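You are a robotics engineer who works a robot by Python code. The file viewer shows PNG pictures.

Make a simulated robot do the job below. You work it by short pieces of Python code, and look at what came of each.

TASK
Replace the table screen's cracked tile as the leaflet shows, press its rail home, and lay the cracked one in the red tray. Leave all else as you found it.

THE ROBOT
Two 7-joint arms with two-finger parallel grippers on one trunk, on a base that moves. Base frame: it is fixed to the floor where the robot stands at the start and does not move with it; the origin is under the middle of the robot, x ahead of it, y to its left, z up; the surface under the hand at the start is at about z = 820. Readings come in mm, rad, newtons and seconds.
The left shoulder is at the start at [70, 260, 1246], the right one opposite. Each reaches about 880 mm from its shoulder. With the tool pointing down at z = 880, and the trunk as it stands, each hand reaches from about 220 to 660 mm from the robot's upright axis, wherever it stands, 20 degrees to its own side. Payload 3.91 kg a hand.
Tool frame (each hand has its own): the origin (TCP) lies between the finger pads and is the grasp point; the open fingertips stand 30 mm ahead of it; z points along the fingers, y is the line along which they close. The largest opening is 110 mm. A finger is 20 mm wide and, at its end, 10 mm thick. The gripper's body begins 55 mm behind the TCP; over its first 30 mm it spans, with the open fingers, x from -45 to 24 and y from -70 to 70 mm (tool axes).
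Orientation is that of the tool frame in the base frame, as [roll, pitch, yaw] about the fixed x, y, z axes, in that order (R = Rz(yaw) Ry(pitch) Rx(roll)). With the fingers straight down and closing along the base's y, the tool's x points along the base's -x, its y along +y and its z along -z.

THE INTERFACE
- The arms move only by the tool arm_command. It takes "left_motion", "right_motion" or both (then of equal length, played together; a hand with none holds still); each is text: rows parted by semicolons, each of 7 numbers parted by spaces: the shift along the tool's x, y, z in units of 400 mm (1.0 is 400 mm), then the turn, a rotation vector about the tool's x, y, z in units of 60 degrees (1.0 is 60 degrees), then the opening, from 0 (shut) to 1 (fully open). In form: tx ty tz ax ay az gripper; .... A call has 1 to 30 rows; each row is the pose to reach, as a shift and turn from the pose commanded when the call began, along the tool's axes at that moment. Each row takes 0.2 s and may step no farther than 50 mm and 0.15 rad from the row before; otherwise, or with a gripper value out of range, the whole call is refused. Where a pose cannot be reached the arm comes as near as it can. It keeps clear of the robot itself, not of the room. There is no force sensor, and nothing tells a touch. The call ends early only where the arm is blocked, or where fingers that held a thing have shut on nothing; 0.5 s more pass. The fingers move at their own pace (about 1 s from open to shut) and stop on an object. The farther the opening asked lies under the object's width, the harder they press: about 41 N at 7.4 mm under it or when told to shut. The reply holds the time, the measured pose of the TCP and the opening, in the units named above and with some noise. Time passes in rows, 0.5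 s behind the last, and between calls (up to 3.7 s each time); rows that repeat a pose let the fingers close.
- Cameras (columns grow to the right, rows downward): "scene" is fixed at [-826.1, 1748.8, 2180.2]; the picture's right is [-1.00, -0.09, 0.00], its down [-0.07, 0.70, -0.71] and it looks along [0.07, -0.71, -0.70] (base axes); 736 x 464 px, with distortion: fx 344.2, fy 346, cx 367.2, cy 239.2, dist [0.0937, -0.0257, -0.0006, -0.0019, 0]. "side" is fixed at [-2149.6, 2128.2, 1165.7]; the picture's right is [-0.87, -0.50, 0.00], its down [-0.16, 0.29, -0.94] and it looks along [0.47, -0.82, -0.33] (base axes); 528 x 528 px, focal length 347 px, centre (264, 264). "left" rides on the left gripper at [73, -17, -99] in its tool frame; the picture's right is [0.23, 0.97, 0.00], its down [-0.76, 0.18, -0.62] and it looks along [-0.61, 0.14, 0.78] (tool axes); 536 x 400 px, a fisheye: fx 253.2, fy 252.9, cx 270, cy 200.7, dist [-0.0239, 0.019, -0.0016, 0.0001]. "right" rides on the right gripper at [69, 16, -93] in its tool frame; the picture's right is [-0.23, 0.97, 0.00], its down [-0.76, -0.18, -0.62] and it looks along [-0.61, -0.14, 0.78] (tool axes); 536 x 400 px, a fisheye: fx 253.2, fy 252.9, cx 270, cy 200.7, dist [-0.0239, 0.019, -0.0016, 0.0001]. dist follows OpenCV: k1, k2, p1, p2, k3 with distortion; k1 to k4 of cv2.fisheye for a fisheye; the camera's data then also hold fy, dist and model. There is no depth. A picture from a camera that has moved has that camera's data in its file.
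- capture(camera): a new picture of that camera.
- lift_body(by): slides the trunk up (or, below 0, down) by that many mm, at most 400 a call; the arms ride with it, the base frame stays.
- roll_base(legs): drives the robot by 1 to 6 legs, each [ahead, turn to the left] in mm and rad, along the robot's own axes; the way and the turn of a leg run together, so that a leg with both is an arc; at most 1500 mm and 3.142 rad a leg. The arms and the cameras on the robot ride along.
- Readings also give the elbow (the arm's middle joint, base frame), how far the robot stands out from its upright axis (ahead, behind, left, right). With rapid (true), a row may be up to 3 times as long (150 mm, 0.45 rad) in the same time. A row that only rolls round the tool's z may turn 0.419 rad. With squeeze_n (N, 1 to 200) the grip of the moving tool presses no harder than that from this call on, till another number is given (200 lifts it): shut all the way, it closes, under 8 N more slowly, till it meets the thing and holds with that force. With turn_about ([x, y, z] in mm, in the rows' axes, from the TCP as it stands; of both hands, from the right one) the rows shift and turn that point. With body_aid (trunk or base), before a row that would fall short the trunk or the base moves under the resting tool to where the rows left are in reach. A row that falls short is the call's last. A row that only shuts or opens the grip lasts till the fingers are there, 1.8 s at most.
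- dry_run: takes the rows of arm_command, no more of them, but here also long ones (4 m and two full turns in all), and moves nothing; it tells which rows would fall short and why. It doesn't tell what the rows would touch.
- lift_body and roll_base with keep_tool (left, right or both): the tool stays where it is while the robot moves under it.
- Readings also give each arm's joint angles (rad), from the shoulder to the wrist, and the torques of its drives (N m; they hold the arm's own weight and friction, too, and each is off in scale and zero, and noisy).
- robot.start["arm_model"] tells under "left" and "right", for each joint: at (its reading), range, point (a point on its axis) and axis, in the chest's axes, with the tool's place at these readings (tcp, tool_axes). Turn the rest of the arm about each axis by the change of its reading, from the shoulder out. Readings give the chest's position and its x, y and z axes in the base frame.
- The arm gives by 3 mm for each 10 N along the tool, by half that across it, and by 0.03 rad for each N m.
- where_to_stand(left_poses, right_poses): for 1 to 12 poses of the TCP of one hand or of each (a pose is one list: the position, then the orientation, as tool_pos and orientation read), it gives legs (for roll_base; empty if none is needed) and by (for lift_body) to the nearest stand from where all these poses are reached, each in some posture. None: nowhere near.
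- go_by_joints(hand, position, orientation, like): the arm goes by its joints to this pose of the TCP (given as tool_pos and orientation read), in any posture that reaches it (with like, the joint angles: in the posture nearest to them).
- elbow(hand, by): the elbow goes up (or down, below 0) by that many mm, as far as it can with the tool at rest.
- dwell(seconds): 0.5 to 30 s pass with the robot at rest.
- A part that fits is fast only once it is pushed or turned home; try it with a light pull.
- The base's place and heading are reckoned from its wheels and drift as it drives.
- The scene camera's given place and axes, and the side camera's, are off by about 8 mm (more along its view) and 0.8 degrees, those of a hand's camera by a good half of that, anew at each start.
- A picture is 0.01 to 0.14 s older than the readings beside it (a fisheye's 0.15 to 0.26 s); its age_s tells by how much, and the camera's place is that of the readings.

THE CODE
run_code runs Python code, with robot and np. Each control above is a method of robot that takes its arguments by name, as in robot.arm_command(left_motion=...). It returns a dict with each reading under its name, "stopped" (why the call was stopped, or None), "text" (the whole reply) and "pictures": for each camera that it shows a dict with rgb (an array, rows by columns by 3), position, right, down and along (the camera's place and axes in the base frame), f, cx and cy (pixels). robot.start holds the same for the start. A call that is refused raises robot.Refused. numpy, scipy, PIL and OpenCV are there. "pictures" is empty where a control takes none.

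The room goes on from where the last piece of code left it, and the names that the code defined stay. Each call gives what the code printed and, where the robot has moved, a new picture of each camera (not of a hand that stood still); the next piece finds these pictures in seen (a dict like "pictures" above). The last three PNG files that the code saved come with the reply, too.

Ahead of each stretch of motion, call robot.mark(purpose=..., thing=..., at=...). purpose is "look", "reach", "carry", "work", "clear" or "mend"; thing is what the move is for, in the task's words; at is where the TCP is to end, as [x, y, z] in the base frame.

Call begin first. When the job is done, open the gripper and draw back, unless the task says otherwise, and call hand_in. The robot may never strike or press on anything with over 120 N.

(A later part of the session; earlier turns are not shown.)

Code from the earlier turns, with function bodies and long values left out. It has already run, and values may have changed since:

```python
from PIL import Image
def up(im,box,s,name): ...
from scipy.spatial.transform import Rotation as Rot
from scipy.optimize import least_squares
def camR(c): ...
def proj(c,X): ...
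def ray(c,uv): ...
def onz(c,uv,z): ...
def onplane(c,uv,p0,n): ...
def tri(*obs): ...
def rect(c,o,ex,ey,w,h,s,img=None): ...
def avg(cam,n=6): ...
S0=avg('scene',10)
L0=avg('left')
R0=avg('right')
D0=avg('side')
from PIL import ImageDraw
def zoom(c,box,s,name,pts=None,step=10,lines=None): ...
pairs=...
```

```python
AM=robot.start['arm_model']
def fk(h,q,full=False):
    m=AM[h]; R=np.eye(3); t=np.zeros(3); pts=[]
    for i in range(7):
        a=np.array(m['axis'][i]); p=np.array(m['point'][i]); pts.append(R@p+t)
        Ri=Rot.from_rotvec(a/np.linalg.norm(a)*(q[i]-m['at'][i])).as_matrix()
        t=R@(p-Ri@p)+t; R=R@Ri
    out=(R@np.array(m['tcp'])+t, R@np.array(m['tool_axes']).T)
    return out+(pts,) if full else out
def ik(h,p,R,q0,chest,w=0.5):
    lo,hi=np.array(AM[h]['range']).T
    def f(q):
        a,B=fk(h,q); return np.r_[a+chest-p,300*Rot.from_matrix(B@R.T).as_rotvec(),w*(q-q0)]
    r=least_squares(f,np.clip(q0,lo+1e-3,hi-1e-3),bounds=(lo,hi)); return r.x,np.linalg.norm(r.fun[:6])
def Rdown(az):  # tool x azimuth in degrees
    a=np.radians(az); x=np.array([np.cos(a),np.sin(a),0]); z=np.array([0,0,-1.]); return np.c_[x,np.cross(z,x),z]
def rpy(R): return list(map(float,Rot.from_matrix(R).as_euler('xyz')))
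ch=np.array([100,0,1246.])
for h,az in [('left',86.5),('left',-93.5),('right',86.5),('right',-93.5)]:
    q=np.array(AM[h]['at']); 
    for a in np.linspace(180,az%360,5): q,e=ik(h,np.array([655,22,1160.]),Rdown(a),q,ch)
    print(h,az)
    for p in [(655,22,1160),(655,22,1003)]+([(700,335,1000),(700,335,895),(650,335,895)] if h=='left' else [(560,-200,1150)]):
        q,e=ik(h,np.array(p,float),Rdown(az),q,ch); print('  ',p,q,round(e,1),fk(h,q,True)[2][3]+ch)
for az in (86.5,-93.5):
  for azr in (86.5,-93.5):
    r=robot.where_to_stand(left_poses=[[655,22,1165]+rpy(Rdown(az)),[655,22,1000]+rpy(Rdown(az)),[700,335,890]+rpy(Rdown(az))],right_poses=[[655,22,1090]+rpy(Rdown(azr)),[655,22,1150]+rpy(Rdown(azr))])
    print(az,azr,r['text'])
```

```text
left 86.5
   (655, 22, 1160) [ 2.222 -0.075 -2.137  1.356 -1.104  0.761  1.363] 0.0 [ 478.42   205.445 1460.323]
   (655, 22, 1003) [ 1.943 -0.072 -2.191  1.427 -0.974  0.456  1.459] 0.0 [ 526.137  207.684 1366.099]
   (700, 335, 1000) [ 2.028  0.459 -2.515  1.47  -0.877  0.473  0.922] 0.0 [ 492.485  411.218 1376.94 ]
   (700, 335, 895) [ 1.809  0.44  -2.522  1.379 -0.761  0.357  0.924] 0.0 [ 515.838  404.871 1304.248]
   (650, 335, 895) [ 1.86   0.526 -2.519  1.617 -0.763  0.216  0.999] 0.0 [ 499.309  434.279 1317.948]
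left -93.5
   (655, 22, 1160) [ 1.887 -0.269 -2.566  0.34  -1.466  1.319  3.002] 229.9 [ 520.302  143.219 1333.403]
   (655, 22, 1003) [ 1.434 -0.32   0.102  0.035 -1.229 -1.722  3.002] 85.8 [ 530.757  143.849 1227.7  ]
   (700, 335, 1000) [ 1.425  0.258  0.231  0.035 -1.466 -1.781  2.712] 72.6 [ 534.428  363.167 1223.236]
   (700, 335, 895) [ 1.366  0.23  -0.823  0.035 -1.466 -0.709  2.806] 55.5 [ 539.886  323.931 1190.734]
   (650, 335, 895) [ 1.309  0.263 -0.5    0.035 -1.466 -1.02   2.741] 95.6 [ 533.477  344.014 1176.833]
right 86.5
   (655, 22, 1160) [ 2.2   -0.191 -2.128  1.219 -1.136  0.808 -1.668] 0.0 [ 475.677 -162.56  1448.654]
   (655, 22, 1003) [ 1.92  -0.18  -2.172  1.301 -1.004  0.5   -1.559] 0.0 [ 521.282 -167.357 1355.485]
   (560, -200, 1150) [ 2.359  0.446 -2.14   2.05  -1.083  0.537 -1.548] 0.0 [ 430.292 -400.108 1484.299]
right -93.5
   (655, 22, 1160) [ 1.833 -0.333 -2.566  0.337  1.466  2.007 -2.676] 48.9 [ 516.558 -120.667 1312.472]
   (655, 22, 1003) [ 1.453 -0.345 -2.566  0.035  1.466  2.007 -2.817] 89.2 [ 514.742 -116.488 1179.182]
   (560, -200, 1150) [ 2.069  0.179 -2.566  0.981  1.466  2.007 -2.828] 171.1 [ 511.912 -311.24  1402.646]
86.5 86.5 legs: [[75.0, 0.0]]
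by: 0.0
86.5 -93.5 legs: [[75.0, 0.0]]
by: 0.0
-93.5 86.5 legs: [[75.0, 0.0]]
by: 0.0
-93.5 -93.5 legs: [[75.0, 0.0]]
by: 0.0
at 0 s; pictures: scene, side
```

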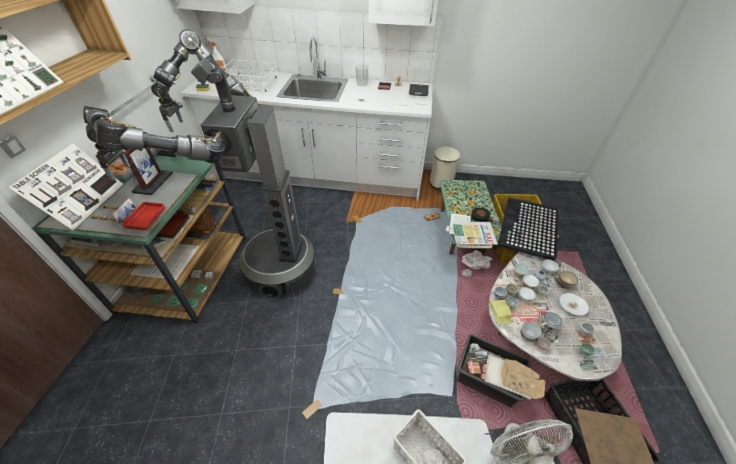

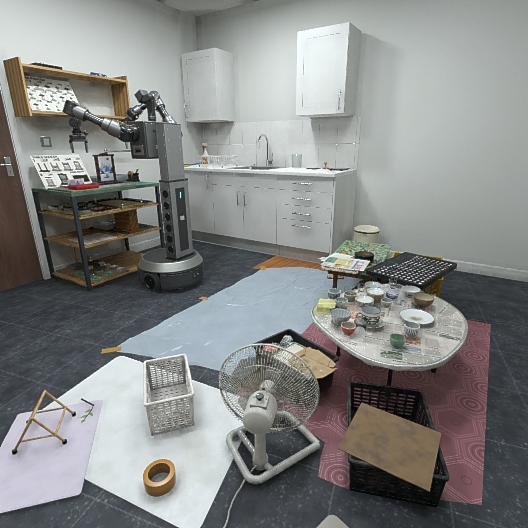

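```python
print('shelf corner',tri((S0,(130,57)),(D0,(128,118))))
print('leaflet',tri((S0,(8.5,186.5)),(D0,(29.5,154.7))),tri((S0,(72.5,143)),(D0,(78.3,153.7))),tri((S0,(72,229.5)),(D0,(45.7,188.7))))
robot.mark(purpose='reach',thing="table screen's rail",at=[554,-140,1162])
r=robot.roll_base(legs=[[85,0]])
print(r['text'])
last=r
```

```text
shelf corner (array([ 835.184, -426.911, 1403.557]), [24.7, 24.7])
leaflet (array([1105.215,  434.392, 1067.901]), [9.9, 9.9]) (array([1093.6  ,   -0.659, 1066.44 ]), [11.0, 11.0]) (array([955.066, 439.823, 793.992]), [9.9, 9.9])
t: 1.7
left_tool_pos: [637.1, 316.3, 1135.7]
left_orientation: [3.141, -0.002, -3.139]
left_opening: 110.0
left_joint angles: [2.133, 0.62, -2.011, 1.618, -1.461, 0.445, 2.492]
left_joint torques: [19.02, -3.64, 11.05, -3.51, -0.3, 0.1, -0.01]
left_elbow: [437.3, 456.2, 1408.4]
right_tool_pos: [560.0, -137.0, 1161.7]
right_orientation: [3.14, -0.003, -3.141]
right_opening: 110.2
right_joint angles: [2.532, 0.164, -2.421, 1.97, -0.651, 0.66, -3.011]
right_joint torques: [16.35, 3.51, 5.14, -5.33, 0.06, 0.13, 0.0]
right_elbow: [388.8, -301.8, 1541.9]
trunk travel left (down, up): [-756.0, 184.0]
robot x, y, heading: [87.8, 1.1, -0.001]
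stands out: [605.0, 284.0, 539.0, 374.0]
chest position: [88.7, -0.4, 1245.5]
chest axes: [[1.0, 0.0008, -0.002], [-0.0008, 1.0, -0.0003], [0.002, 0.0003, 1.0]]
at 2 s; pictures: scene, right, left, side
```

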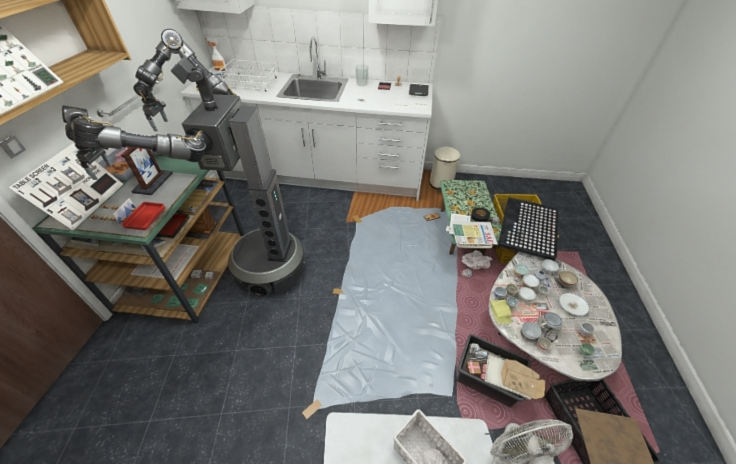

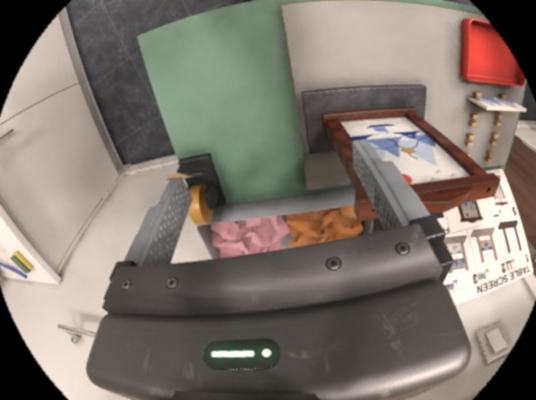

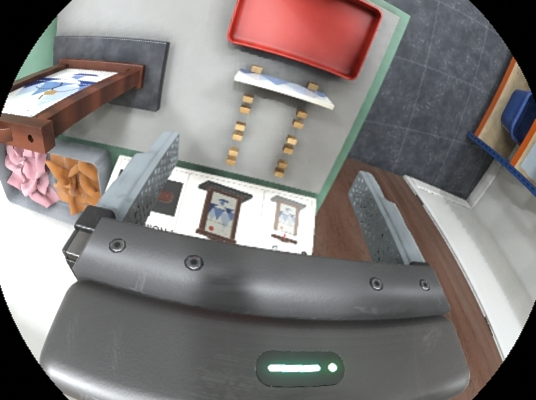

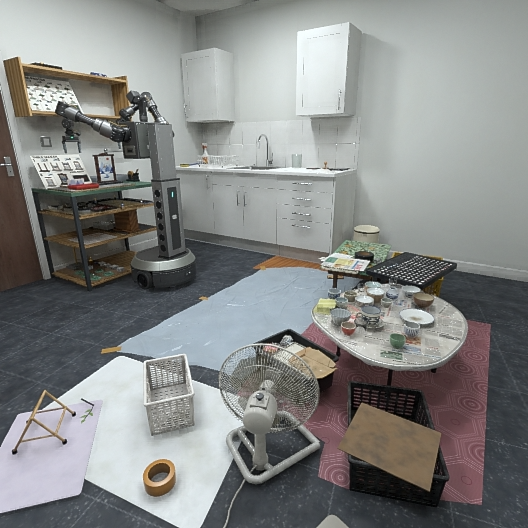

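```python
S1=avg('scene',8); L1=avg('left'); R1=avg('right'); D1=avg('side')
print(L1['position'],R1['position'],camR(L1),camR(R1))
Image.fromarray(L1['rgb'][140:265,100:330][::-1,::-1]).resize((1150,625),Image.BICUBIC).save('a.png')
Image.fromarray(R1['rgb'][160:315,420:536][::-1,::-1]).resize((116*7,155*7),Image.BICUBIC).save('b.png')
zoom(R1,(295,75,505,230),6,'c.png')
```

```text
[ 563.9  302.1 1234.7] [ 488.8 -120.8 1254.2] [[-0.228  0.974  0.001]
 [ 0.763  0.178  0.621]
 [ 0.604  0.142 -0.784]] [[ 0.227  0.974 -0.   ]
 [ 0.763 -0.178  0.621]
 [ 0.605 -0.141 -0.784]]
at 2 s; pictures: a.png, b.png, c.png
```

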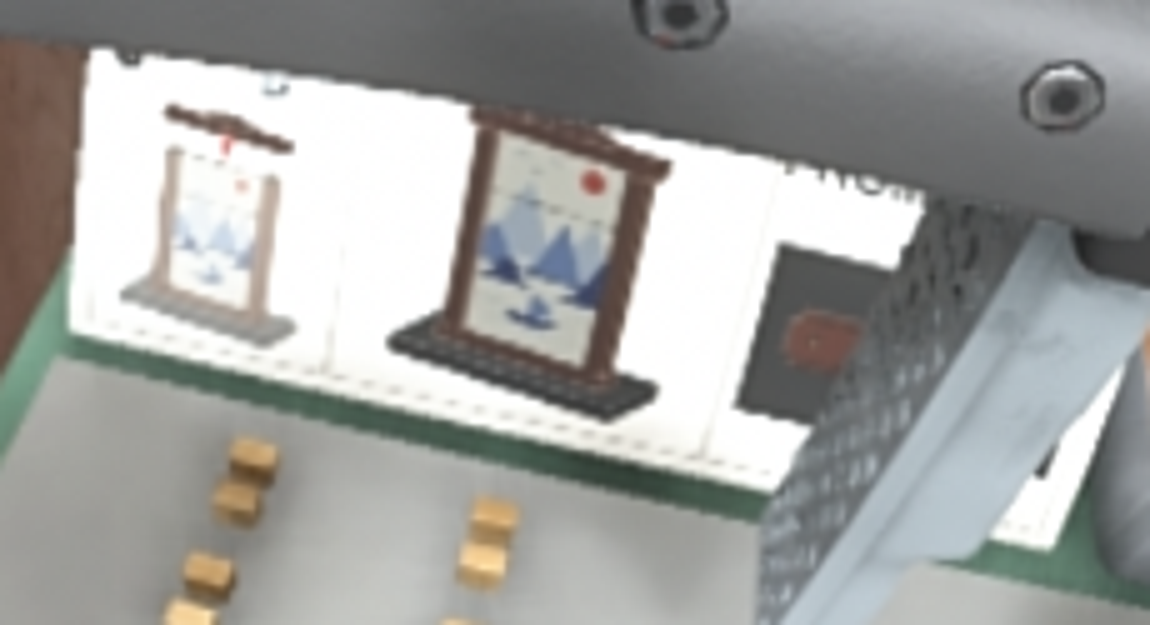

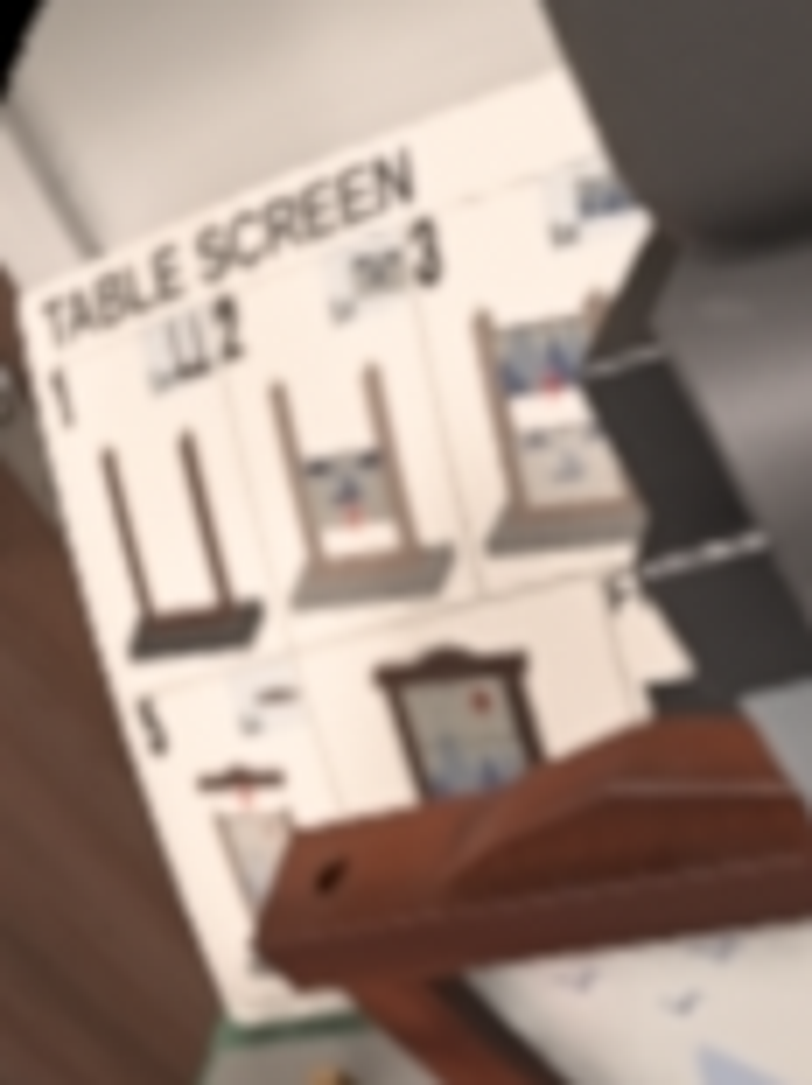

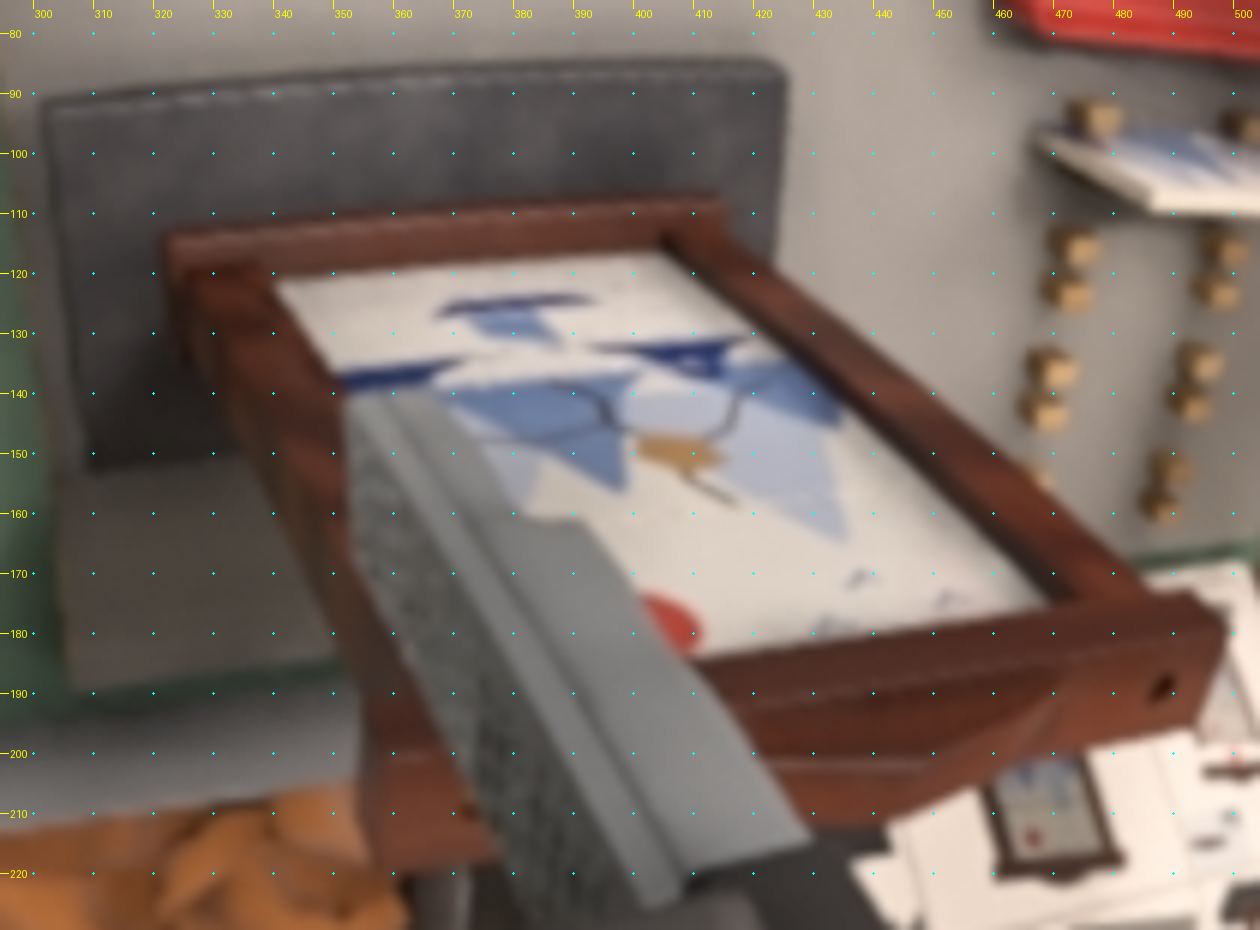

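```python
r=robot.capture(camera='left'); print(r['text'], r.keys(), r['pictures']['left']['position'])
zoom(L1,(0,25,180,165),6.5,'a.png')
zoom(L1,(215,55,345,185),8,'b.png')
zoom(R1,(446,70,536,175),10,'c.png')
```

```text
taken dict_keys(['stopped', 'text', 'taken', 'pictures']) [ 563.9  302.1 1234.7]
at 2 s; pictures: a.png, b.png, c.png
```

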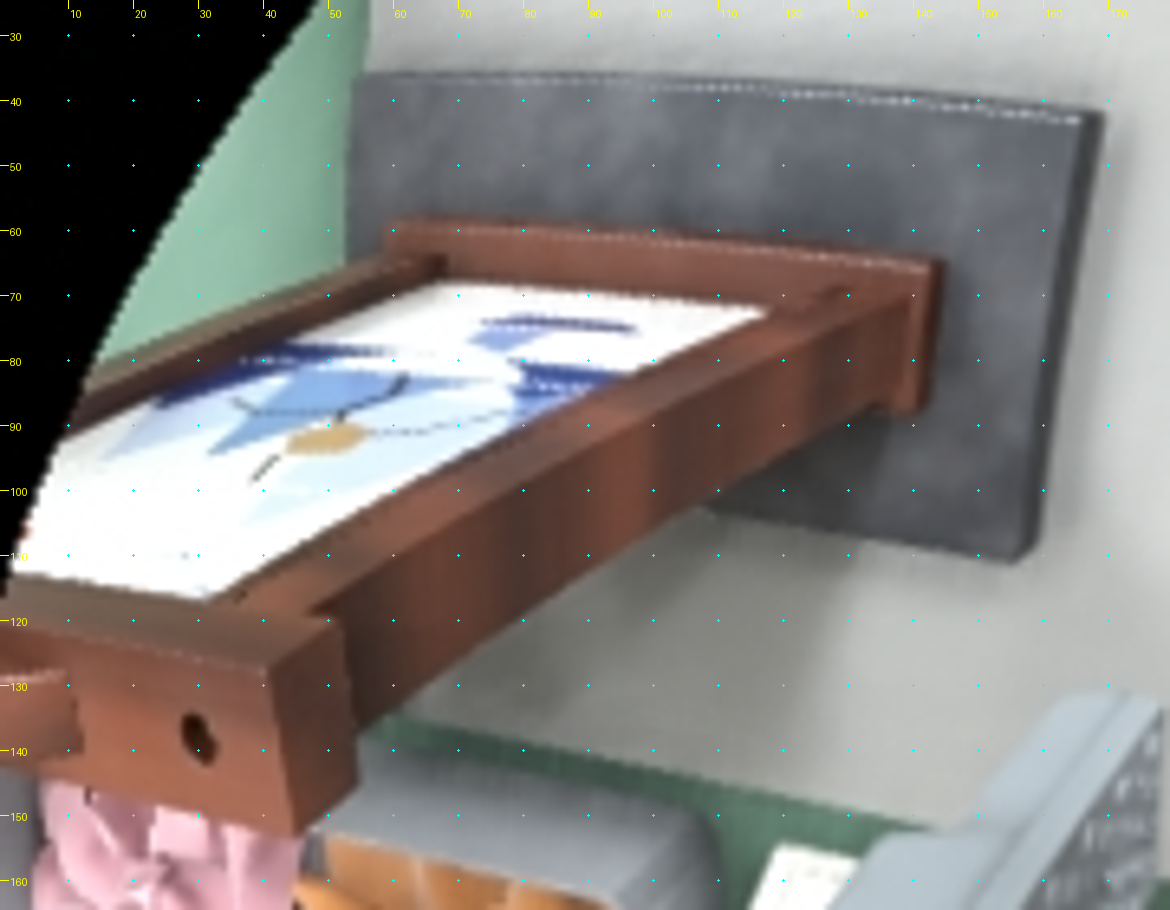

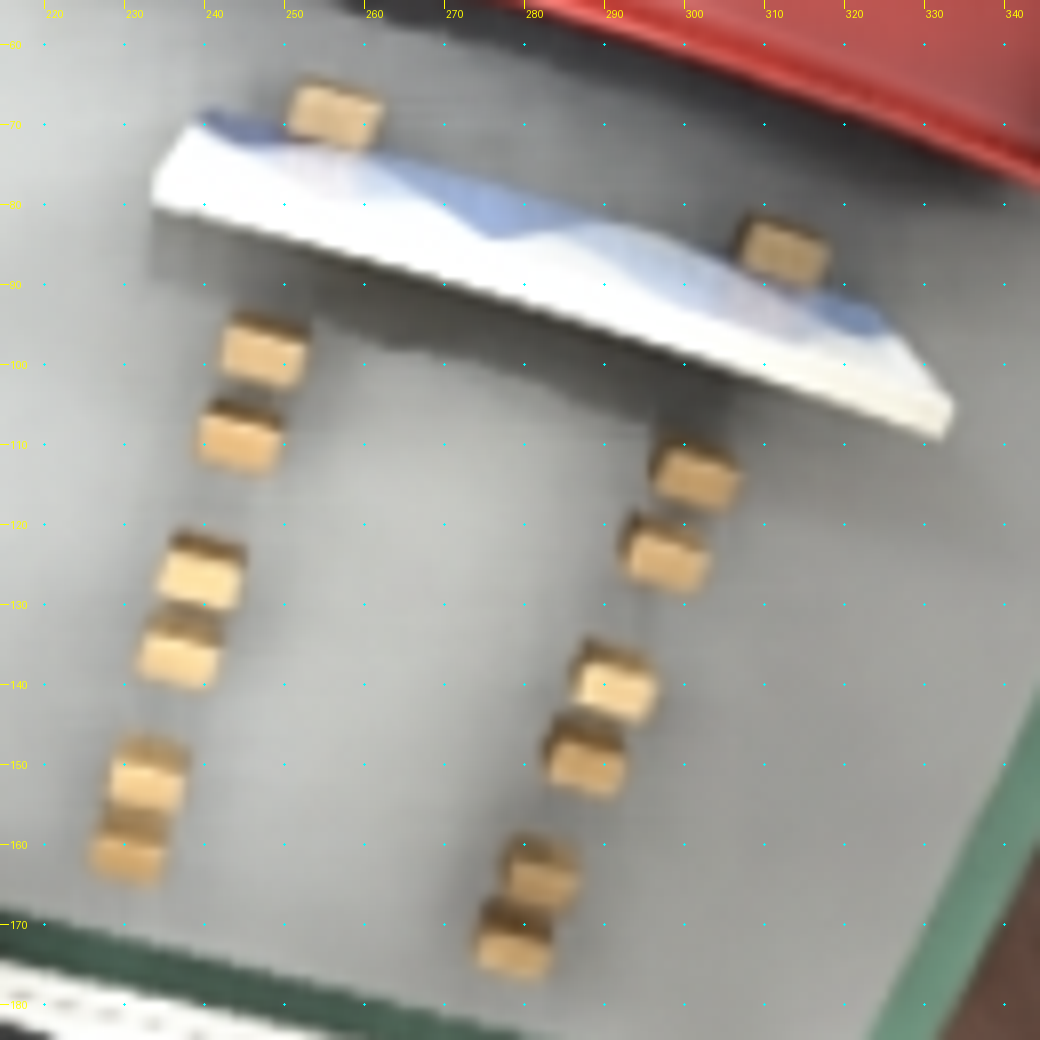

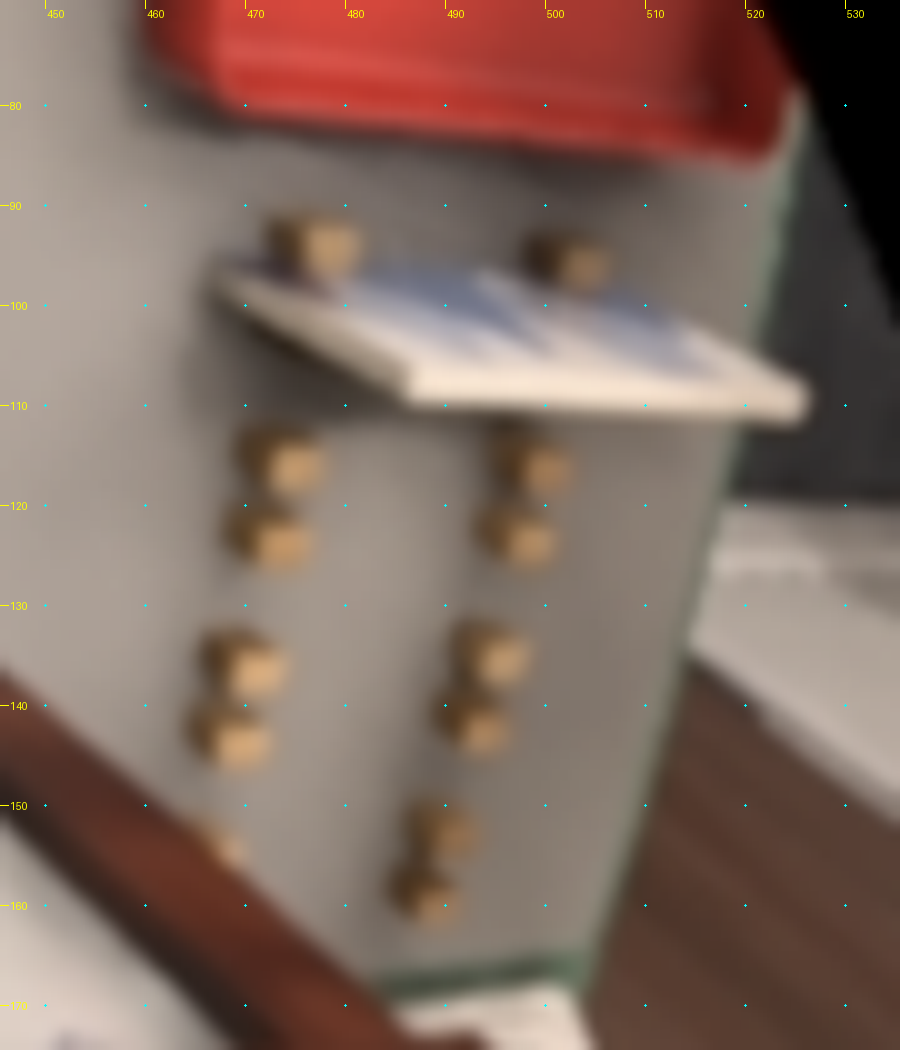

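```python
views={'L0':L0,'R0':R0,'L1':L1,'R1':R1}
par0=dict(sx=655,sy=22,sa=-0.06,pn=60,pu=120,pz=833,sn=20,su=90,sz=848,rn=13,ru=95,rz1=1078,rz0=1063,hu=78,
 tn=3,f1u=0,f1z=970,f2u=30,f2z=1000,f3u=10,f3z=960,f4u=10,f4z=985,f5u=-30,f5z=1030,f6u=20,f6z=1030,f7u=20,f7z=1030,f8u=20,f8z=1030,
 cn=7,cu0=45,cu1=15,cz=1098,
 kx=645,ky=338,ka=-0.06,kp=51,kg=9.5,ku=47,kz=830,
 tx=650,ty=340,ta=-0.06,tu=74,tz=888)
def W(x,y,a,n,u,z): return np.array([x+n*np.cos(a)-u*np.sin(a),y+n*np.sin(a)+u*np.cos(a),z])
def model(name,p):
    S=lambda n,u,z:W(p['sx'],p['sy'],p['sa'],n,u,z)
    k=name.split('_'); sg={'N':-1,'F':1,'L':1,'R':-1,'M':0}
    if k[0]=='pl': return S(sg[k[1][0]]*p['pn'],sg[k[1][1]]*p['pu'],p['pz'])
    if k[0]=='si': return S(sg[k[1][0]]*p['sn'],sg[k[1][1]]*p['su'],p['sz'])
    if k[0]=='rt': return S(sg[k[1][0]]*p['rn'],sg[k[1][1]]*p['ru'],p['rz1'])
    if k[0]=='rb': return S(sg[k[1][0]]*p['rn'],sg[k[1][1]]*p['ru'],p['rz0'])
    if k[0]=='c0': return S(sg[k[1][0]]*p['cn'],sg[k[1][1]]*p['cu0'],p['rz1'])
    if k[0]=='c1': return S(sg[k[1][0]]*p['cn'],sg[k[1][1]]*p['cu1'],p['cz'])
    if k[0]=='ho': return S(0,sg[k[1]]*p['hu'],p['rz1'])
    if k[0]=='f': return S(-p['tn'],p['f%su'%k[1]],p['f%sz'%k[1]])
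    if k[0]=='pg': return W(p['kx'],p['ky'],p['ka'],(int(k[1][0])-1)*p['kp']+sg[k[1][2]]*p['kg'],sg[k[1][1]]*p['ku'],p['kz'])
    if k[0]=='nt': return W(p['tx'],p['ty'],p['ta'],sg[k[1][0]]*p['tn'],sg[k[1][1]]*p['tu'],p['tz'])
    if k[0]=='x': return np.array([p[name+'x'],p[name+'y'],p[name+'z']])
    return extra_model(name,p)
OBS={'L0':{'pl_NL':(161.5,95.8),'pl_NR':(57,82.3),'si_NL':(141,116.7),'si_NR':(64,105.5),'si_FL':(140,136),'ho_L':(56,211.8),'rt_NL':(65,207),'rt_FL':(70.5,223.5),'rb_NL':(72,197),'c0_NL':(37,201.5),'c0_FL':(39.5,209),
 'f_1':(44.7,154.3),'f_2':(52.5,170.7),'f_3':(61,151.3),'f_4':(52.3,160.7),'f_5':(16.5,171.2),'f_6':(45.3,175.5),'f_7':(49.7,183),'f_8':(31,179.3),
 'nt_FR':(223,138.2),'nt_FL':(312.6,161.3),'pg_1RN':(244.7,121),'pg_1LN':(296.8,135),'pg_2RN':(237.7,147),'pg_2RF':(235.2,156.3),'pg_3RN':(231.5,170.5),'pg_3RF':(229.3,179),'pg_4RN':(226.3,191.5),'pg_4RF':(224.5,199),'pg_2LN':(287.3,159.6),'pg_2LF':(283.6,168.5),'pg_3LN':(278.3,182),'pg_3LF':(275.3,190),'pg_4LN':(270.5,201.5),'pg_4LF':(268,209)},
'R0':{'pl_NL':(423.3,128.5),'pl_NR':(310.5,138.5),'pl_FR':(315,189),'si_NL':(413,150),'si_NR':(328.5,158.5),'ho_L':(468,237.5),'rt_NL':(478.5,229),'rt_FL':(473,240),'rb_NL':(474,223),
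 'nt_FR':(479,148.5),'nt_FL':(516.5,145.3),'pg_1RN':(472.7,130.7),'pg_1LN':(496.7,129.7),'pg_2RN':(468.3,150.3),'pg_2RF':(466.7,157),'pg_3RN':(463.7,168.3),'pg_3RF':(462,174.2),'pg_4RN':(458.7,184.3),'pg_4RF':(457,190),'pg_2LF':(490.5,154.5),'pg_3LN':(487.3,165.3),'pg_3LF':(485.3,171.3),'pg_4LN':(482.3,181),'pg_4LF':(480.3,186.3)},
'L1':{'pl_NL':(165.8,43),'pl_NR':(53.8,36.5),'pl_FL':(155.7,111.2),'si_NL':(142.3,65.8),'si_NR':(58.7,59.3),'si_FL':(140,88.5),'ho_L':(30,138.2),'rt_NL':(41,127.8),'rt_FL':(44.8,153.3),'rb_NL':(52,120),'rb_FL':(54.8,145),'c0_NL':(11,127.5),'c0_FL':(12.3,140),
 'f_1':(31.5,94.5),'f_3':(49.7,92),'f_4':(38.3,98.6),
 'nt_FR':(233.4,80.3),'nt_FL':(332.3,109.6),'nt_NL':(333.9,105),'pg_1RN':(256.4,69.2),'pg_1LN':(312.7,86.5),'pg_2RN':(247.4,99.2),'pg_2RF':(244.4,110),'pg_3RN':(239.5,127.2),'pg_3RF':(236.8,137.2),'pg_4RN':(232.7,153),'pg_4RF':(230.5,162.2),'pg_2LN':(301.8,114.6),'pg_2LF':(298,124.9),'pg_3LN':(291.5,141.3),'pg_3LF':(288,150.7),'pg_4LN':(282,165.2),'pg_4LF':(278.7,173.8)},
'R1':{'pl_NL':(426,87),'pl_NR':(301.7,93.5),'pl_FR':(308.7,153.5),'si_NL':(415.5,109),'si_NR':(322,115),'ho_L':(488,189.2),'rt_NL':(499,179.5),'rt_FL':(493,196),'rb_NL':(493,173),'rt_FR':(356.5,220.5),'rt_NR':(355.5,201.5),'c0_NL':(471.5,187.7),'c1_NL':(449,202),'c1_FL':(445.5,210),
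 'f_1':(399,156.7),'f_2':(435.7,165),'f_3':(407.7,150),'f_4':(417.3,158.6),'f_6':(437.5,170),'f_7':(452.3,173.3),'f_8':(432.5,178),
 'nt_FR':(485.8,110),'nt_NR':(486.3,106.3),'nt_FL':(525.7,111.8),'pg_1RN':(478.5,94.3),'pg_1LN':(503.7,96),'pg_2RN':(475,116.2),'pg_2RF':(473.7,124),'pg_3RN':(471,136.6),'pg_3RF':(469.5,143.9),'pg_2LN':(500,116.5),'pg_2LF':(498.5,123.7),'pg_3LN':(495.7,135.7),'pg_3LF':(493.9,142.7),'pg_4LN':(490.7,153.2),'pg_4LF':(489,159.6)}}
def corrcam(c,mount,dv=np.zeros(6),base=None):
    c=dict(c); R=camR(c); U,_,Vt=np.linalg.svd(R); R=U@Vt
    pos=c['position']+R.T@mount[:3]+dv[:3]
    Rw=Rot.from_rotvec(dv[3:]).as_matrix()@R.T@Rot.from_rotvec(mount[3:]).as_matrix()
    if base is not None:
        B=Rot.from_rotvec([0,0,base[2]]).as_matrix(); pos=B@pos+np.r_[base[:2],0]; Rw=B@Rw
    c['position']=pos; c['right'],c['down'],c['along']=Rw.T; return c
PRI={}
def extra_res(p,mt,cams): return []
def BA(verbose=True):
    global par,mt,cams
    keys=list(par0); vn=list(OBS); n=len(keys)
    def unpack(x):
        p=dict(zip(keys,x[:n])); mt={'L':x[n:n+6],'R':x[n+6:n+12]}; b=x[n+12:n+15]
        dv={v:x[n+15+6*i:n+21+6*i] for i,v in enumerate(vn)}
        cams={v:corrcam(views[v],mt[v[0]],dv[v],b if v[1:]=='0' else None) for v in vn}
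        return p,mt,b,dv,cams
    def f(x):
        p,mt,b,dv,cams=unpack(x); r=[]
        for v in vn:
            r+=list(((proj(cams[v],[model(k,p) for k in OBS[v]])-np.array(list(OBS[v].values())))/0.5).ravel())
        for v in vn: r+=list(dv[v]/np.r_[[1.0]*3,[0.002]*3])
        for h in 'LR': r+=list(mt[h]/np.r_[[4]*3,[0.008]*3])
        r+=list(b/np.array([2,2,0.004]))
        r+=[(p[k]-par0[k])/100 for k in keys]
        r+=[(p[k]-m)/s for k,(m,s) in PRI.items()]
        r+=list(extra_res(p,mt,cams))
        return np.array(r)
    x0=np.r_[[par0[k] for k in keys],np.zeros(15+6*len(vn))]
    s=least_squares(f,x0,loss='soft_l1',f_scale=2,x_scale='jac')
    par,mt,b,dv,cams=unpack(s.x); sd=np.sqrt(np.diag(np.linalg.pinv(s.jac.T@s.jac)))
    if verbose:
        print('  '.join('%s=%.*f±%.*f'%(k,4 if k[-1]=='a' else 1,par[k],4 if k[-1]=='a' else 1,sd[i]) for i,k in enumerate(keys) if k[0] not in 'x'))
        print('mounts',mt,'sd',sd[n:n+12],'base',b)
        for v in vn:
            e=proj(cams[v],[model(k,par) for k in OBS[v]])-np.array(list(OBS[v].values()))
            print(v,'rms %.2f'%np.sqrt((e**2).mean()),dv[v],[(k,tuple(x.round(1))) for k,x in zip(OBS[v],e) if np.linalg.norm(x)>1.3])
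BA()
```

```text
sx=659.1±4.4  sy=27.6±3.3  sa=-0.0586±0.0058  pn=58.1±0.8  pu=118.8±1.6  pz=841.7±7.3  sn=18.4±0.4  su=90.0±1.2  sz=854.5±7.1  rn=12.4±0.2  ru=97.6±1.3  rz1=1079.8±5.0  rz0=1064.8±5.2  hu=80.3±1.2  tn=3.8±0.2  f1u=-12.1±0.6  f1z=993.6±5.8  f2u=29.9±0.8  f2z=1022.6±5.5  f3u=9.3±0.6  f3z=978.3±5.9  f4u=12.0±0.6  f4z=1002.9±5.7  f5u=-28.1±1.5  f5z=1042.4±5.4  f6u=25.8±0.8  f6z=1034.2±5.4  f7u=43.1±0.9  f7z=1044.7±5.3  f8u=9.7±0.7  f8z=1048.2±5.3  cn=6.1±0.3  cu0=50.0±0.9  cu1=4.2±0.8  cz=1094.2±5.0  kx=641.5±4.6  ky=338.9±4.8  ka=-0.0583±0.0059  kp=50.1±0.7  kg=9.5±0.2  ku=44.9±0.6  kz=839.7±7.4  tx=641.9±4.5  ty=339.1±4.8  ta=-0.0522±0.0070  tu=69.9±1.0  tz=894.6±6.8
mounts {'L': array([-3.032,  0.151,  8.328,  0.002,  0.008, -0.003]), 'R': array([ 0.895, -0.977, -9.399,  0.002,  0.004,  0.001])} sd [4.04  3.11  5.204 0.002 0.005 0.005 3.819 3.064 5.117 0.002 0.004 0.005] base [-0.876  0.535 -0.   ]
L0 rms 0.23 [ 0.014  0.861  0.391  0.001 -0.    -0.   ] []
R0 rms 0.32 [-0.23  -0.697  0.311  0.001 -0.001 -0.   ] []
L1 rms 0.24 [ 0.253 -1.022 -0.7   -0.     0.001  0.001] []
R1 rms 0.33 [-0.036  0.843 -0.047 -0.001  0.001  0.   ] [('rt_FR', (np.float64(-1.3), np.float64(-0.3)))]
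at 2 s; pictures: none, as the robot has not moved
```

```python
NOM={'L':(np.array([73,-17,-99.]),None),'R':(np.array([69,16,-93.]),None)}
Rt0=np.diag([-1,1,-1.])
for h,c in (('L',L0),('R',R0)):
    sgn=1 if h=='L' else -1
    al=np.array([-0.6063,0.1417*sgn,0.7825]); al/=np.linalg.norm(al)
    ri=np.array([0.2275*sgn,0.9738,0]); ri-=al*(ri@al); ri/=np.linalg.norm(ri)
    NOM[h]=(NOM[h][0],np.array([ri,np.cross(al,ri),al]))
    print(NOM[h][1],camR(c)@Rt0)
def toolcam(c,h,m=None):
    t=dict(c); t['position']=NOM[h][0]; t['right'],t['down'],t['along']=NOM[h][1]
    return corrcam(t,mt[h] if m is None else m)
def fingerlines(op):
    Ls=[]
    for s in (1,-1):
        y0=s*op/2; y1=s*(op/2+10)
        P=[(10,y0,30),(-10,y0,30),(-10,y1,30),(10,y1,30)]
        Ls+=[(P[i],P[(i+1)%4]) for i in range(4)]+[((10,y0,30),(10,y0,-30)),((-10,y0,30),(-10,y0,-30))]
    return Ls
def side_by_side(names,out):
    I=[Image.open(n) for n in names]; O=Image.new('RGB',(sum(i.width for i in I),max(i.height for i in I))); x=0
    for i in I: O.paste(i,(x,0)); x+=i.width
    O.save(out)
zoom(toolcam(L1,'L'),(85,120,215,285),5.5,'t1.jpg',lines=fingerlines(110));zoom(toolcam(L1,'L'),(335,150,450,305),5.5,'t2.jpg',lines=fingerlines(110)); side_by_side(['t1.jpg','t2.jpg'],'a.png')
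zoom(toolcam(R0,'R'),(100,160,215,305),5.5,'t1.jpg',lines=fingerlines(110));zoom(toolcam(R0,'R'),(320,125,455,285),5.5,'t2.jpg',lines=fingerlines(110)); side_by_side(['t1.jpg','t2.jpg'],'b.png')
```

```text
[[ 0.228  0.974 -0.   ]
 [-0.762  0.178 -0.623]
 [-0.606  0.142  0.783]] [[ 0.227  0.974 -0.   ]
 [-0.762  0.178 -0.623]
 [-0.607  0.142  0.782]]
[[-0.228  0.974  0.   ]
 [-0.762 -0.178 -0.623]
 [-0.606 -0.142  0.783]] [[-0.228  0.974  0.   ]
 [-0.762 -0.178 -0.622]
 [-0.606 -0.142  0.783]]
at 2 s; pictures: a.png, b.png
```

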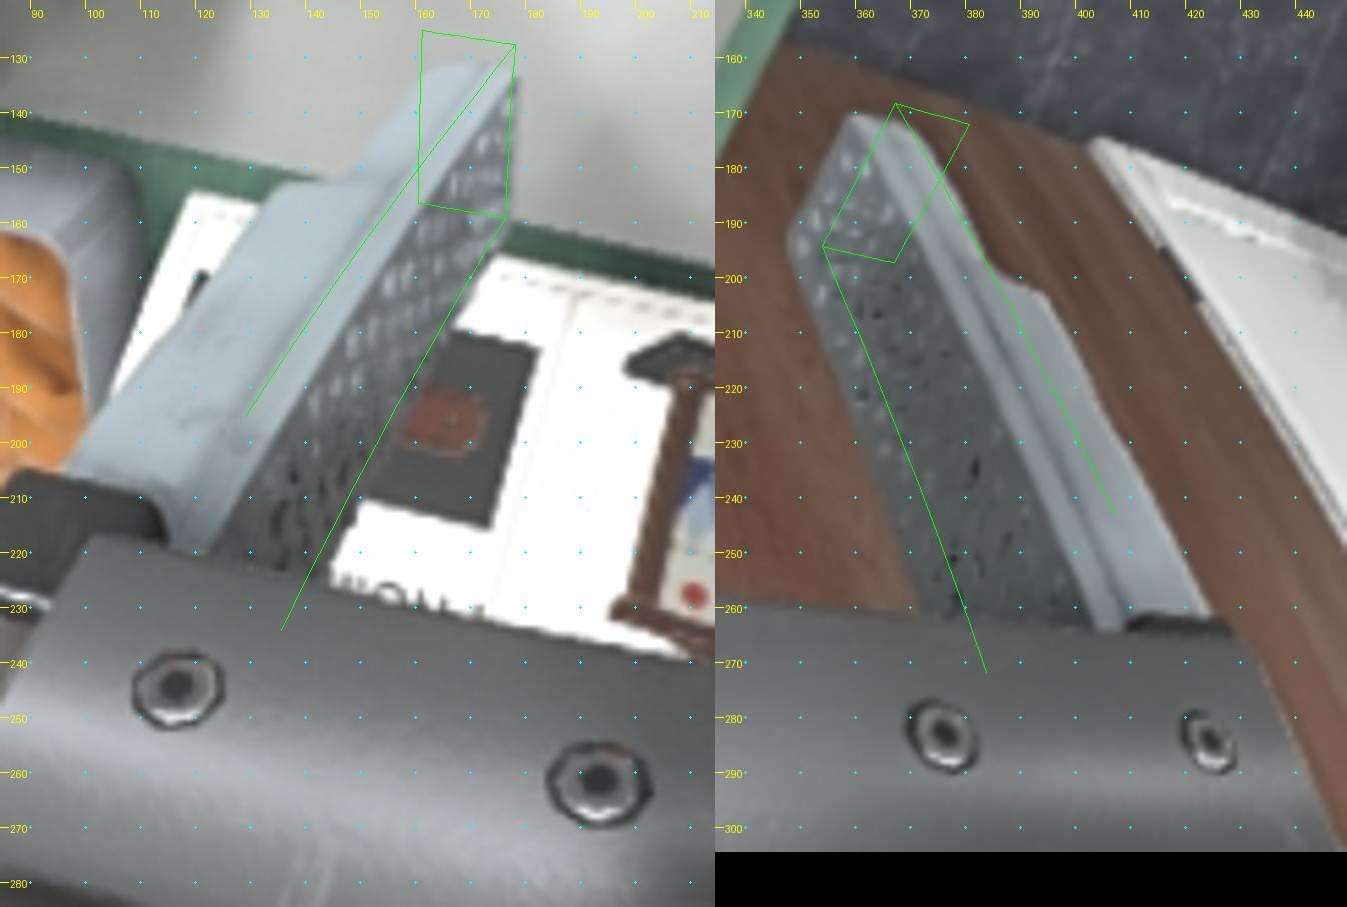

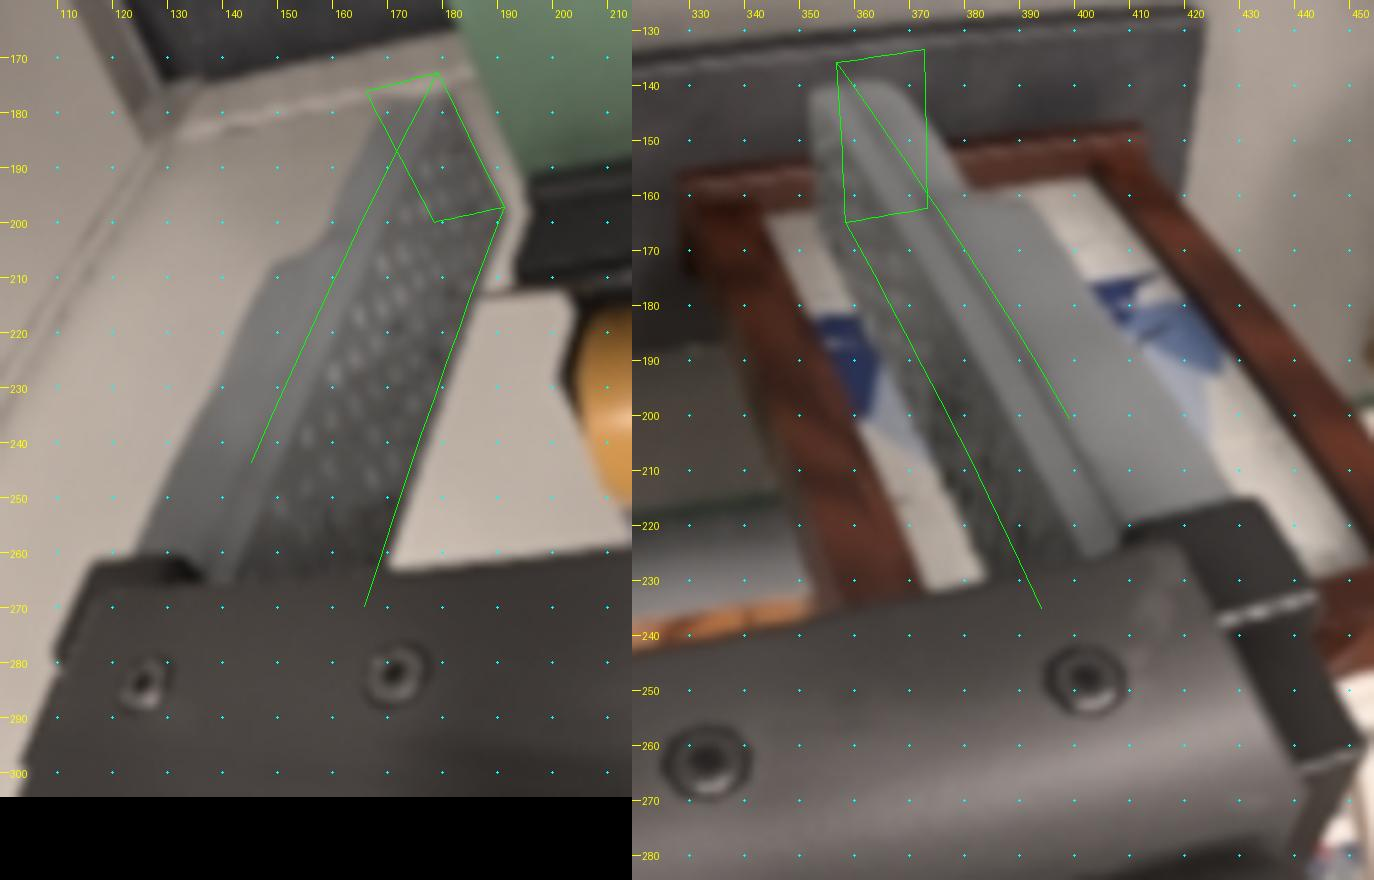

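```python
par0.update(gx=22,gz=-62,ga=55,gb=30,gfx=10,gfz=30,gsy=70,gsz=0,gsx=10)
PRI.update(gfx=(10,0.7),gfz=(29.5,0.7),gsx=(10,1))
GOBS={'L':{'tip':[(1,-1,(178.5,133)),(-1,-1,(177,161.5)),(1,1,(358.7,170.5)),(-1,1,(347.3,194))],
 'edge':[(1,-1,(122.5,219)),(-1,-1,(143.5,223)),(1,1,(403.5,263)),(-1,1,(371.5,260))],
 'screw':[(116.5,244.5),(193.2,261.7),(376,283.2),(424.5,284.2)],'step':[(135,153),(394,202.5)]},
 'R':{'tip':[(1,-1,(179,177)),(-1,-1,(190.5,198)),(1,1,(351.7,141)),(-1,1,(353,167))],
 'edge':[(1,-1,(141.5,264)),(-1,-1,(170,262)),(1,1,(401,224)),(-1,1,(384,229))],
 'screw':[(125.5,283.7),(171.3,282),(333,263),(402,247.8)],'step':[(148.5,207.5),(391.5,161)]}}
def extra_res(p,mt,cams):
    r=[]
    for h,c in (('L',L0),('R',R0)):
        t=toolcam(c,h,mt[h]); g=GOBS[h]
        for sx,sy,uv in g['tip']: r+=list((proj(t,[sx*p['gfx'],sy*55,p['gfz']])[0]-uv)/1.0)
        for sx,sy,uv in g['edge']:
            a,b=np.array([sx*p['gfx'],sy*55,30.]),np.array([sx*p['gfx'],sy*55,-30.]); n=np.cross(a-t['position'],b-t['position']); n/=np.linalg.norm(n)
            r.append(253*n@ray(t,uv)/1.0)
        r+=list(((proj(t,[[p['gx'],y,p['gz']] for y in (-p['ga'],-p['gb'],p['gb'],p['ga'])])-np.array(g['screw']))/0.5).ravel())
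        r+=list(((proj(t,[[p['gsx'],y,p['gsz']] for y in (-p['gsy'],p['gsy'])])-np.array(g['step']))/1.0).ravel())
    return r
BA(); print(np.round(extra_res(par,mt,cams),1))
```

```text
sx=654.1±0.9  sy=29.8±1.0  sa=-0.0575±0.0026  pn=58.0±0.4  pu=118.5±0.5  pz=846.8±2.1  sn=18.4±0.4  su=89.8±0.5  sz=859.5±2.1  rn=12.4±0.2  ru=97.0±0.4  rz1=1084.9±1.2  rz0=1070.0±1.3  hu=79.7±0.6  tn=3.8±0.2  f1u=-12.1±0.6  f1z=998.6±1.6  f2u=29.6±0.7  f2z=1027.7±1.5  f3u=9.2±0.6  f3z=983.4±1.6  f4u=11.9±0.6  f4z=1007.9±1.5  f5u=-28.1±1.4  f5z=1047.2±1.7  f6u=25.5±0.7  f6z=1039.2±1.5  f7u=42.7±0.7  f7z=1049.7±1.4  f8u=9.4±0.7  f8z=1053.2±1.4  cn=6.0±0.3  cu0=49.6±0.6  cu1=3.8±0.7  cz=1099.1±1.4  kx=636.1±1.2  ky=340.8±1.4  ka=-0.0571±0.0029  kp=50.0±0.3  kg=9.5±0.2  ku=44.9±0.3  kz=845.3±2.4  tx=636.5±1.1  ty=340.8±1.4  ta=-0.0514±0.0046  tu=69.9±0.5  tz=900.3±2.2  gx=22.6±0.6  gz=-62.6±0.9  ga=45.1859±0.4504  gb=24.8±0.3  gfx=9.4±0.2  gfz=29.6±0.7  gsy=68.6±0.9  gsz=0.9±1.5  gsx=9.8±0.8
mounts {'L': array([-1.601, -0.028,  0.907,  0.002,  0.013, -0.001]), 'R': array([  1.539,  -1.827, -15.26 ,   0.003,   0.007,   0.   ])} sd [0.338 0.558 0.72  0.002 0.003 0.001 0.329 0.569 0.731 0.002 0.002 0.002] base [-0.718  0.212 -0.   ]
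L0 rms 0.24 [ 0.145  0.872  0.287 -0.    -0.     0.   ] []
R0 rms 0.32 [-0.325 -0.805  0.452  0.001 -0.001 -0.   ] []
L1 rms 0.23 [ 0.257 -1.092 -0.983 -0.001  0.     0.001] []
R1 rms 0.34 [-0.076  1.014  0.133 -0.002  0.001 -0.   ] [('rt_NR', (np.float64(1.6), np.float64(-0.1)))]
[ 0.1 -0.   0.  -0.4  0.6  0.4  0.3  0.4 -0.3  0.4  0.3  0.5 -0.3 -0.3
 -0.   0.   0.  -0.  -0.4  0.2  0.7 -0.4  0.   1.   1.7 -0.8  1.1  0.4
  0.5  0.   0.7  0.3  0.1 -0.4 -0.1 -0.2 -0.2  0.4 -0.1  0.3 -0.2 -0.7
 -0.3  0.1 -0.2  0.   0.3 -0.4]
at 2 s; pictures: none, as the robot has not moved
```

```python
from scipy.spatial.transform import Slerp
from scipy.interpolate import CubicSpline
def meas(r,h):
    a,B=fk(h,r[h+'_joint angles']); C=np.array(r['chest axes']).T
    return np.array(r[h+'_tool_pos']), C@a+np.array(r['chest position'])
cmd={}; opn={'left':110.,'right':110.}; LOG=[]
for h,c in (('left',L1),('right',R1)):
    a,b=meas(last,h); cc=c['position']-Rt0@NOM[h[0].upper()][0]; print(h,a,b,cc)
    cmd[h]=((a+b+cc)/3,Rt0.copy())
def rows(h,poses):
    p0,R0_=cmd[h]; out=[]
    for p,R,o in poses:
        t=R0_.T@(np.array(p)-p0)/400; a=Rot.from_matrix(R0_.T@R).as_rotvec()/(np.pi/3)
        out.append(' '.join('%.6f'%x for x in np.r_[t,a,np.clip(o/110,0,1)]))
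    return '; '.join(out)
def ease(n,k=0.25):
    t=np.linspace(0,1,2001); v=np.minimum(1,np.minimum(t,1-t)/k+0.12); s=np.r_[0,np.cumsum((v[1:]+v[:-1])/2)]; s/=s[-1]
    return np.interp(np.arange(1,n+1)/n,t,s)
def path(h,pts,R=None,o=None,n=None,rad=40,v=32,rspan=(0,1),ospan=(0,1),start=None):
    p0,Ra,o0=start if start else (cmd[h][0],cmd[h][1],opn[h])
    R=Ra if R is None else R; o=o0 if o is None else o
    P=[np.array(p0,float)]+[np.array(p,float) for p in pts]; Q=[P[0]]
    for i in range(1,len(P)-1):
        a=P[i-1]-P[i]; b=P[i+1]-P[i]; rr=rad[i-1] if hasattr(rad,'__len__') else rad
        A=P[i]+a/np.linalg.norm(a)*min(rr,np.linalg.norm(a)*(1 if i==1 else .5)); B=P[i]+b/np.linalg.norm(b)*min(rr,np.linalg.norm(b)*(1 if i==len(P)-2 else .5))
        Q+=[(1-t)**2*A+2*t*(1-t)*P[i]+t*t*B for t in np.linspace(0,1,15)]
    Q=np.array(Q+[P[-1]]); s=np.r_[0,np.cumsum(np.linalg.norm(np.diff(Q,axis=0),axis=1)+1e-9)]
    rv=Rot.from_matrix(Ra.T@R).as_rotvec()
    if n is None: n=int(max(2,np.ceil(s[-1]/v),np.ceil(np.linalg.norm(rv)/(rspan[1]-rspan[0])/0.115)))
    out=[]
    for u in ease(n):
        p=np.array([np.interp(u*s[-1],s,Q[:,k]) for k in range(3)])
        ur=np.clip((u-rspan[0])/(rspan[1]-rspan[0]),0,1); uo=np.clip((u-ospan[0])/(ospan[1]-ospan[0]),0,1)
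        out.append((p,Ra@Rot.from_rotvec(rv*ur).as_matrix(),o0+(o-o0)*uo))
    return out
def go(left=None,right=None,dry=False,**kw):
    global last
    a={}
    if left: a['left_motion']=rows('left',left)
    if right: a['right_motion']=rows('right',right)
    if dry: print(robot.dry_run(**a)['text']); return
    r=robot.arm_command(**a,**kw); last=r
    if r['stopped']: print('STOPPED',r['stopped'],r['text'])
    for h,P in (('left',left),('right',right)):
        if P:
            cmd[h]=(np.array(P[-1][0],float),P[-1][1]); opn[h]=P[-1][2]
            m,f_=meas(r,h); dR=Rot.from_matrix(Rot.from_euler('xyz',r[h+'_orientation']).as_matrix()@cmd[h][1].T).as_rotvec()
            print(h,'cmd',cmd[h][0].round(1),'err',(m-cmd[h][0]).round(1),'fkerr',(f_-cmd[h][0]).round(1),'dR',dR.round(3),'open',r[h+'_opening'],'\n   q',r[h+'_joint angles'],'tau',r[h+'_joint torques'],'chest',r['chest position'],'t',r['t'])
    LOG.append((dict(cmd),{k:v for k,v in r.items() if k!='pictures'}))
    return r
AZ=90+np.degrees(par['sa']); RS=Rdown(AZ)
Pp=path('right',[[654,30,1152]],RS,62)
go(right=Pp,dry=True)
robot.mark(purpose='reach',thing="table screen's rail",at=[654,30,1087])
r=go(right=Pp); print(r['text'])
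```

```text
left [ 637.1  316.3 1135.7] [ 636.017  317.335 1136.084] [ 636.9  319.1 1135.7]
right [ 560.  -137.  1161.7] [ 558.443 -138.936 1161.867] [ 557.8 -136.8 1161.2]
every row is in reach
right cmd [ 654.   30. 1152.] err [-2.4 -0.3  2. ] fkerr [-3.3 -0.1  1.2] dR [-0.003  0.006 -0.003] open 61.6 
   q [2.204, -0.237, -2.217, 1.168, -1.052, 0.873, -1.651] tau [20.05, 9.42, 4.84, -6.06, 0.05, -0.04, 0.04] chest [85.7, 1.3, 1245.4] t 5.2
t: 5.2
left_tool_pos: [633.7, 317.4, 1137.3]
left_orientation: [3.142, 0.001, -3.139]
left_opening: 110.0
left_joint angles: [2.135, 0.621, -2.009, 1.62, -1.461, 0.445, 2.494]
left_joint torques: [17.96, -3.73, 11.12, -3.77, -0.17, 0.03, 0.0]
left_elbow: [435.6, 455.0, 1407.6]
right_tool_pos: [651.6, 29.7, 1154.0]
right_orientation: [-3.136, 0.003, 1.51]
right_opening: 61.6
right_joint angles: [2.204, -0.237, -2.217, 1.168, -1.052, 0.873, -1.651]
right_joint torques: [20.05, 9.42, 4.84, -6.06, 0.05, -0.04, 0.04]
right_elbow: [459.8, -146.8, 1447.6]
right joints allow a turn about the tool's z of: [4.887, -1.571]
trunk travel left (down, up): [-756.0, 184.0]
robot x, y, heading: [84.3, -0.4, 0.002]
stands out: [623.0, 284.0, 539.0, 329.0]
chest position: [85.7, 1.3, 1245.4]
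chest axes: [[1.0, 0.001, -0.0002], [-0.001, 1.0, -0.0002], [0.0002, 0.0002, 1.0]]
at 5 s; pictures: scene, right, left, side
```

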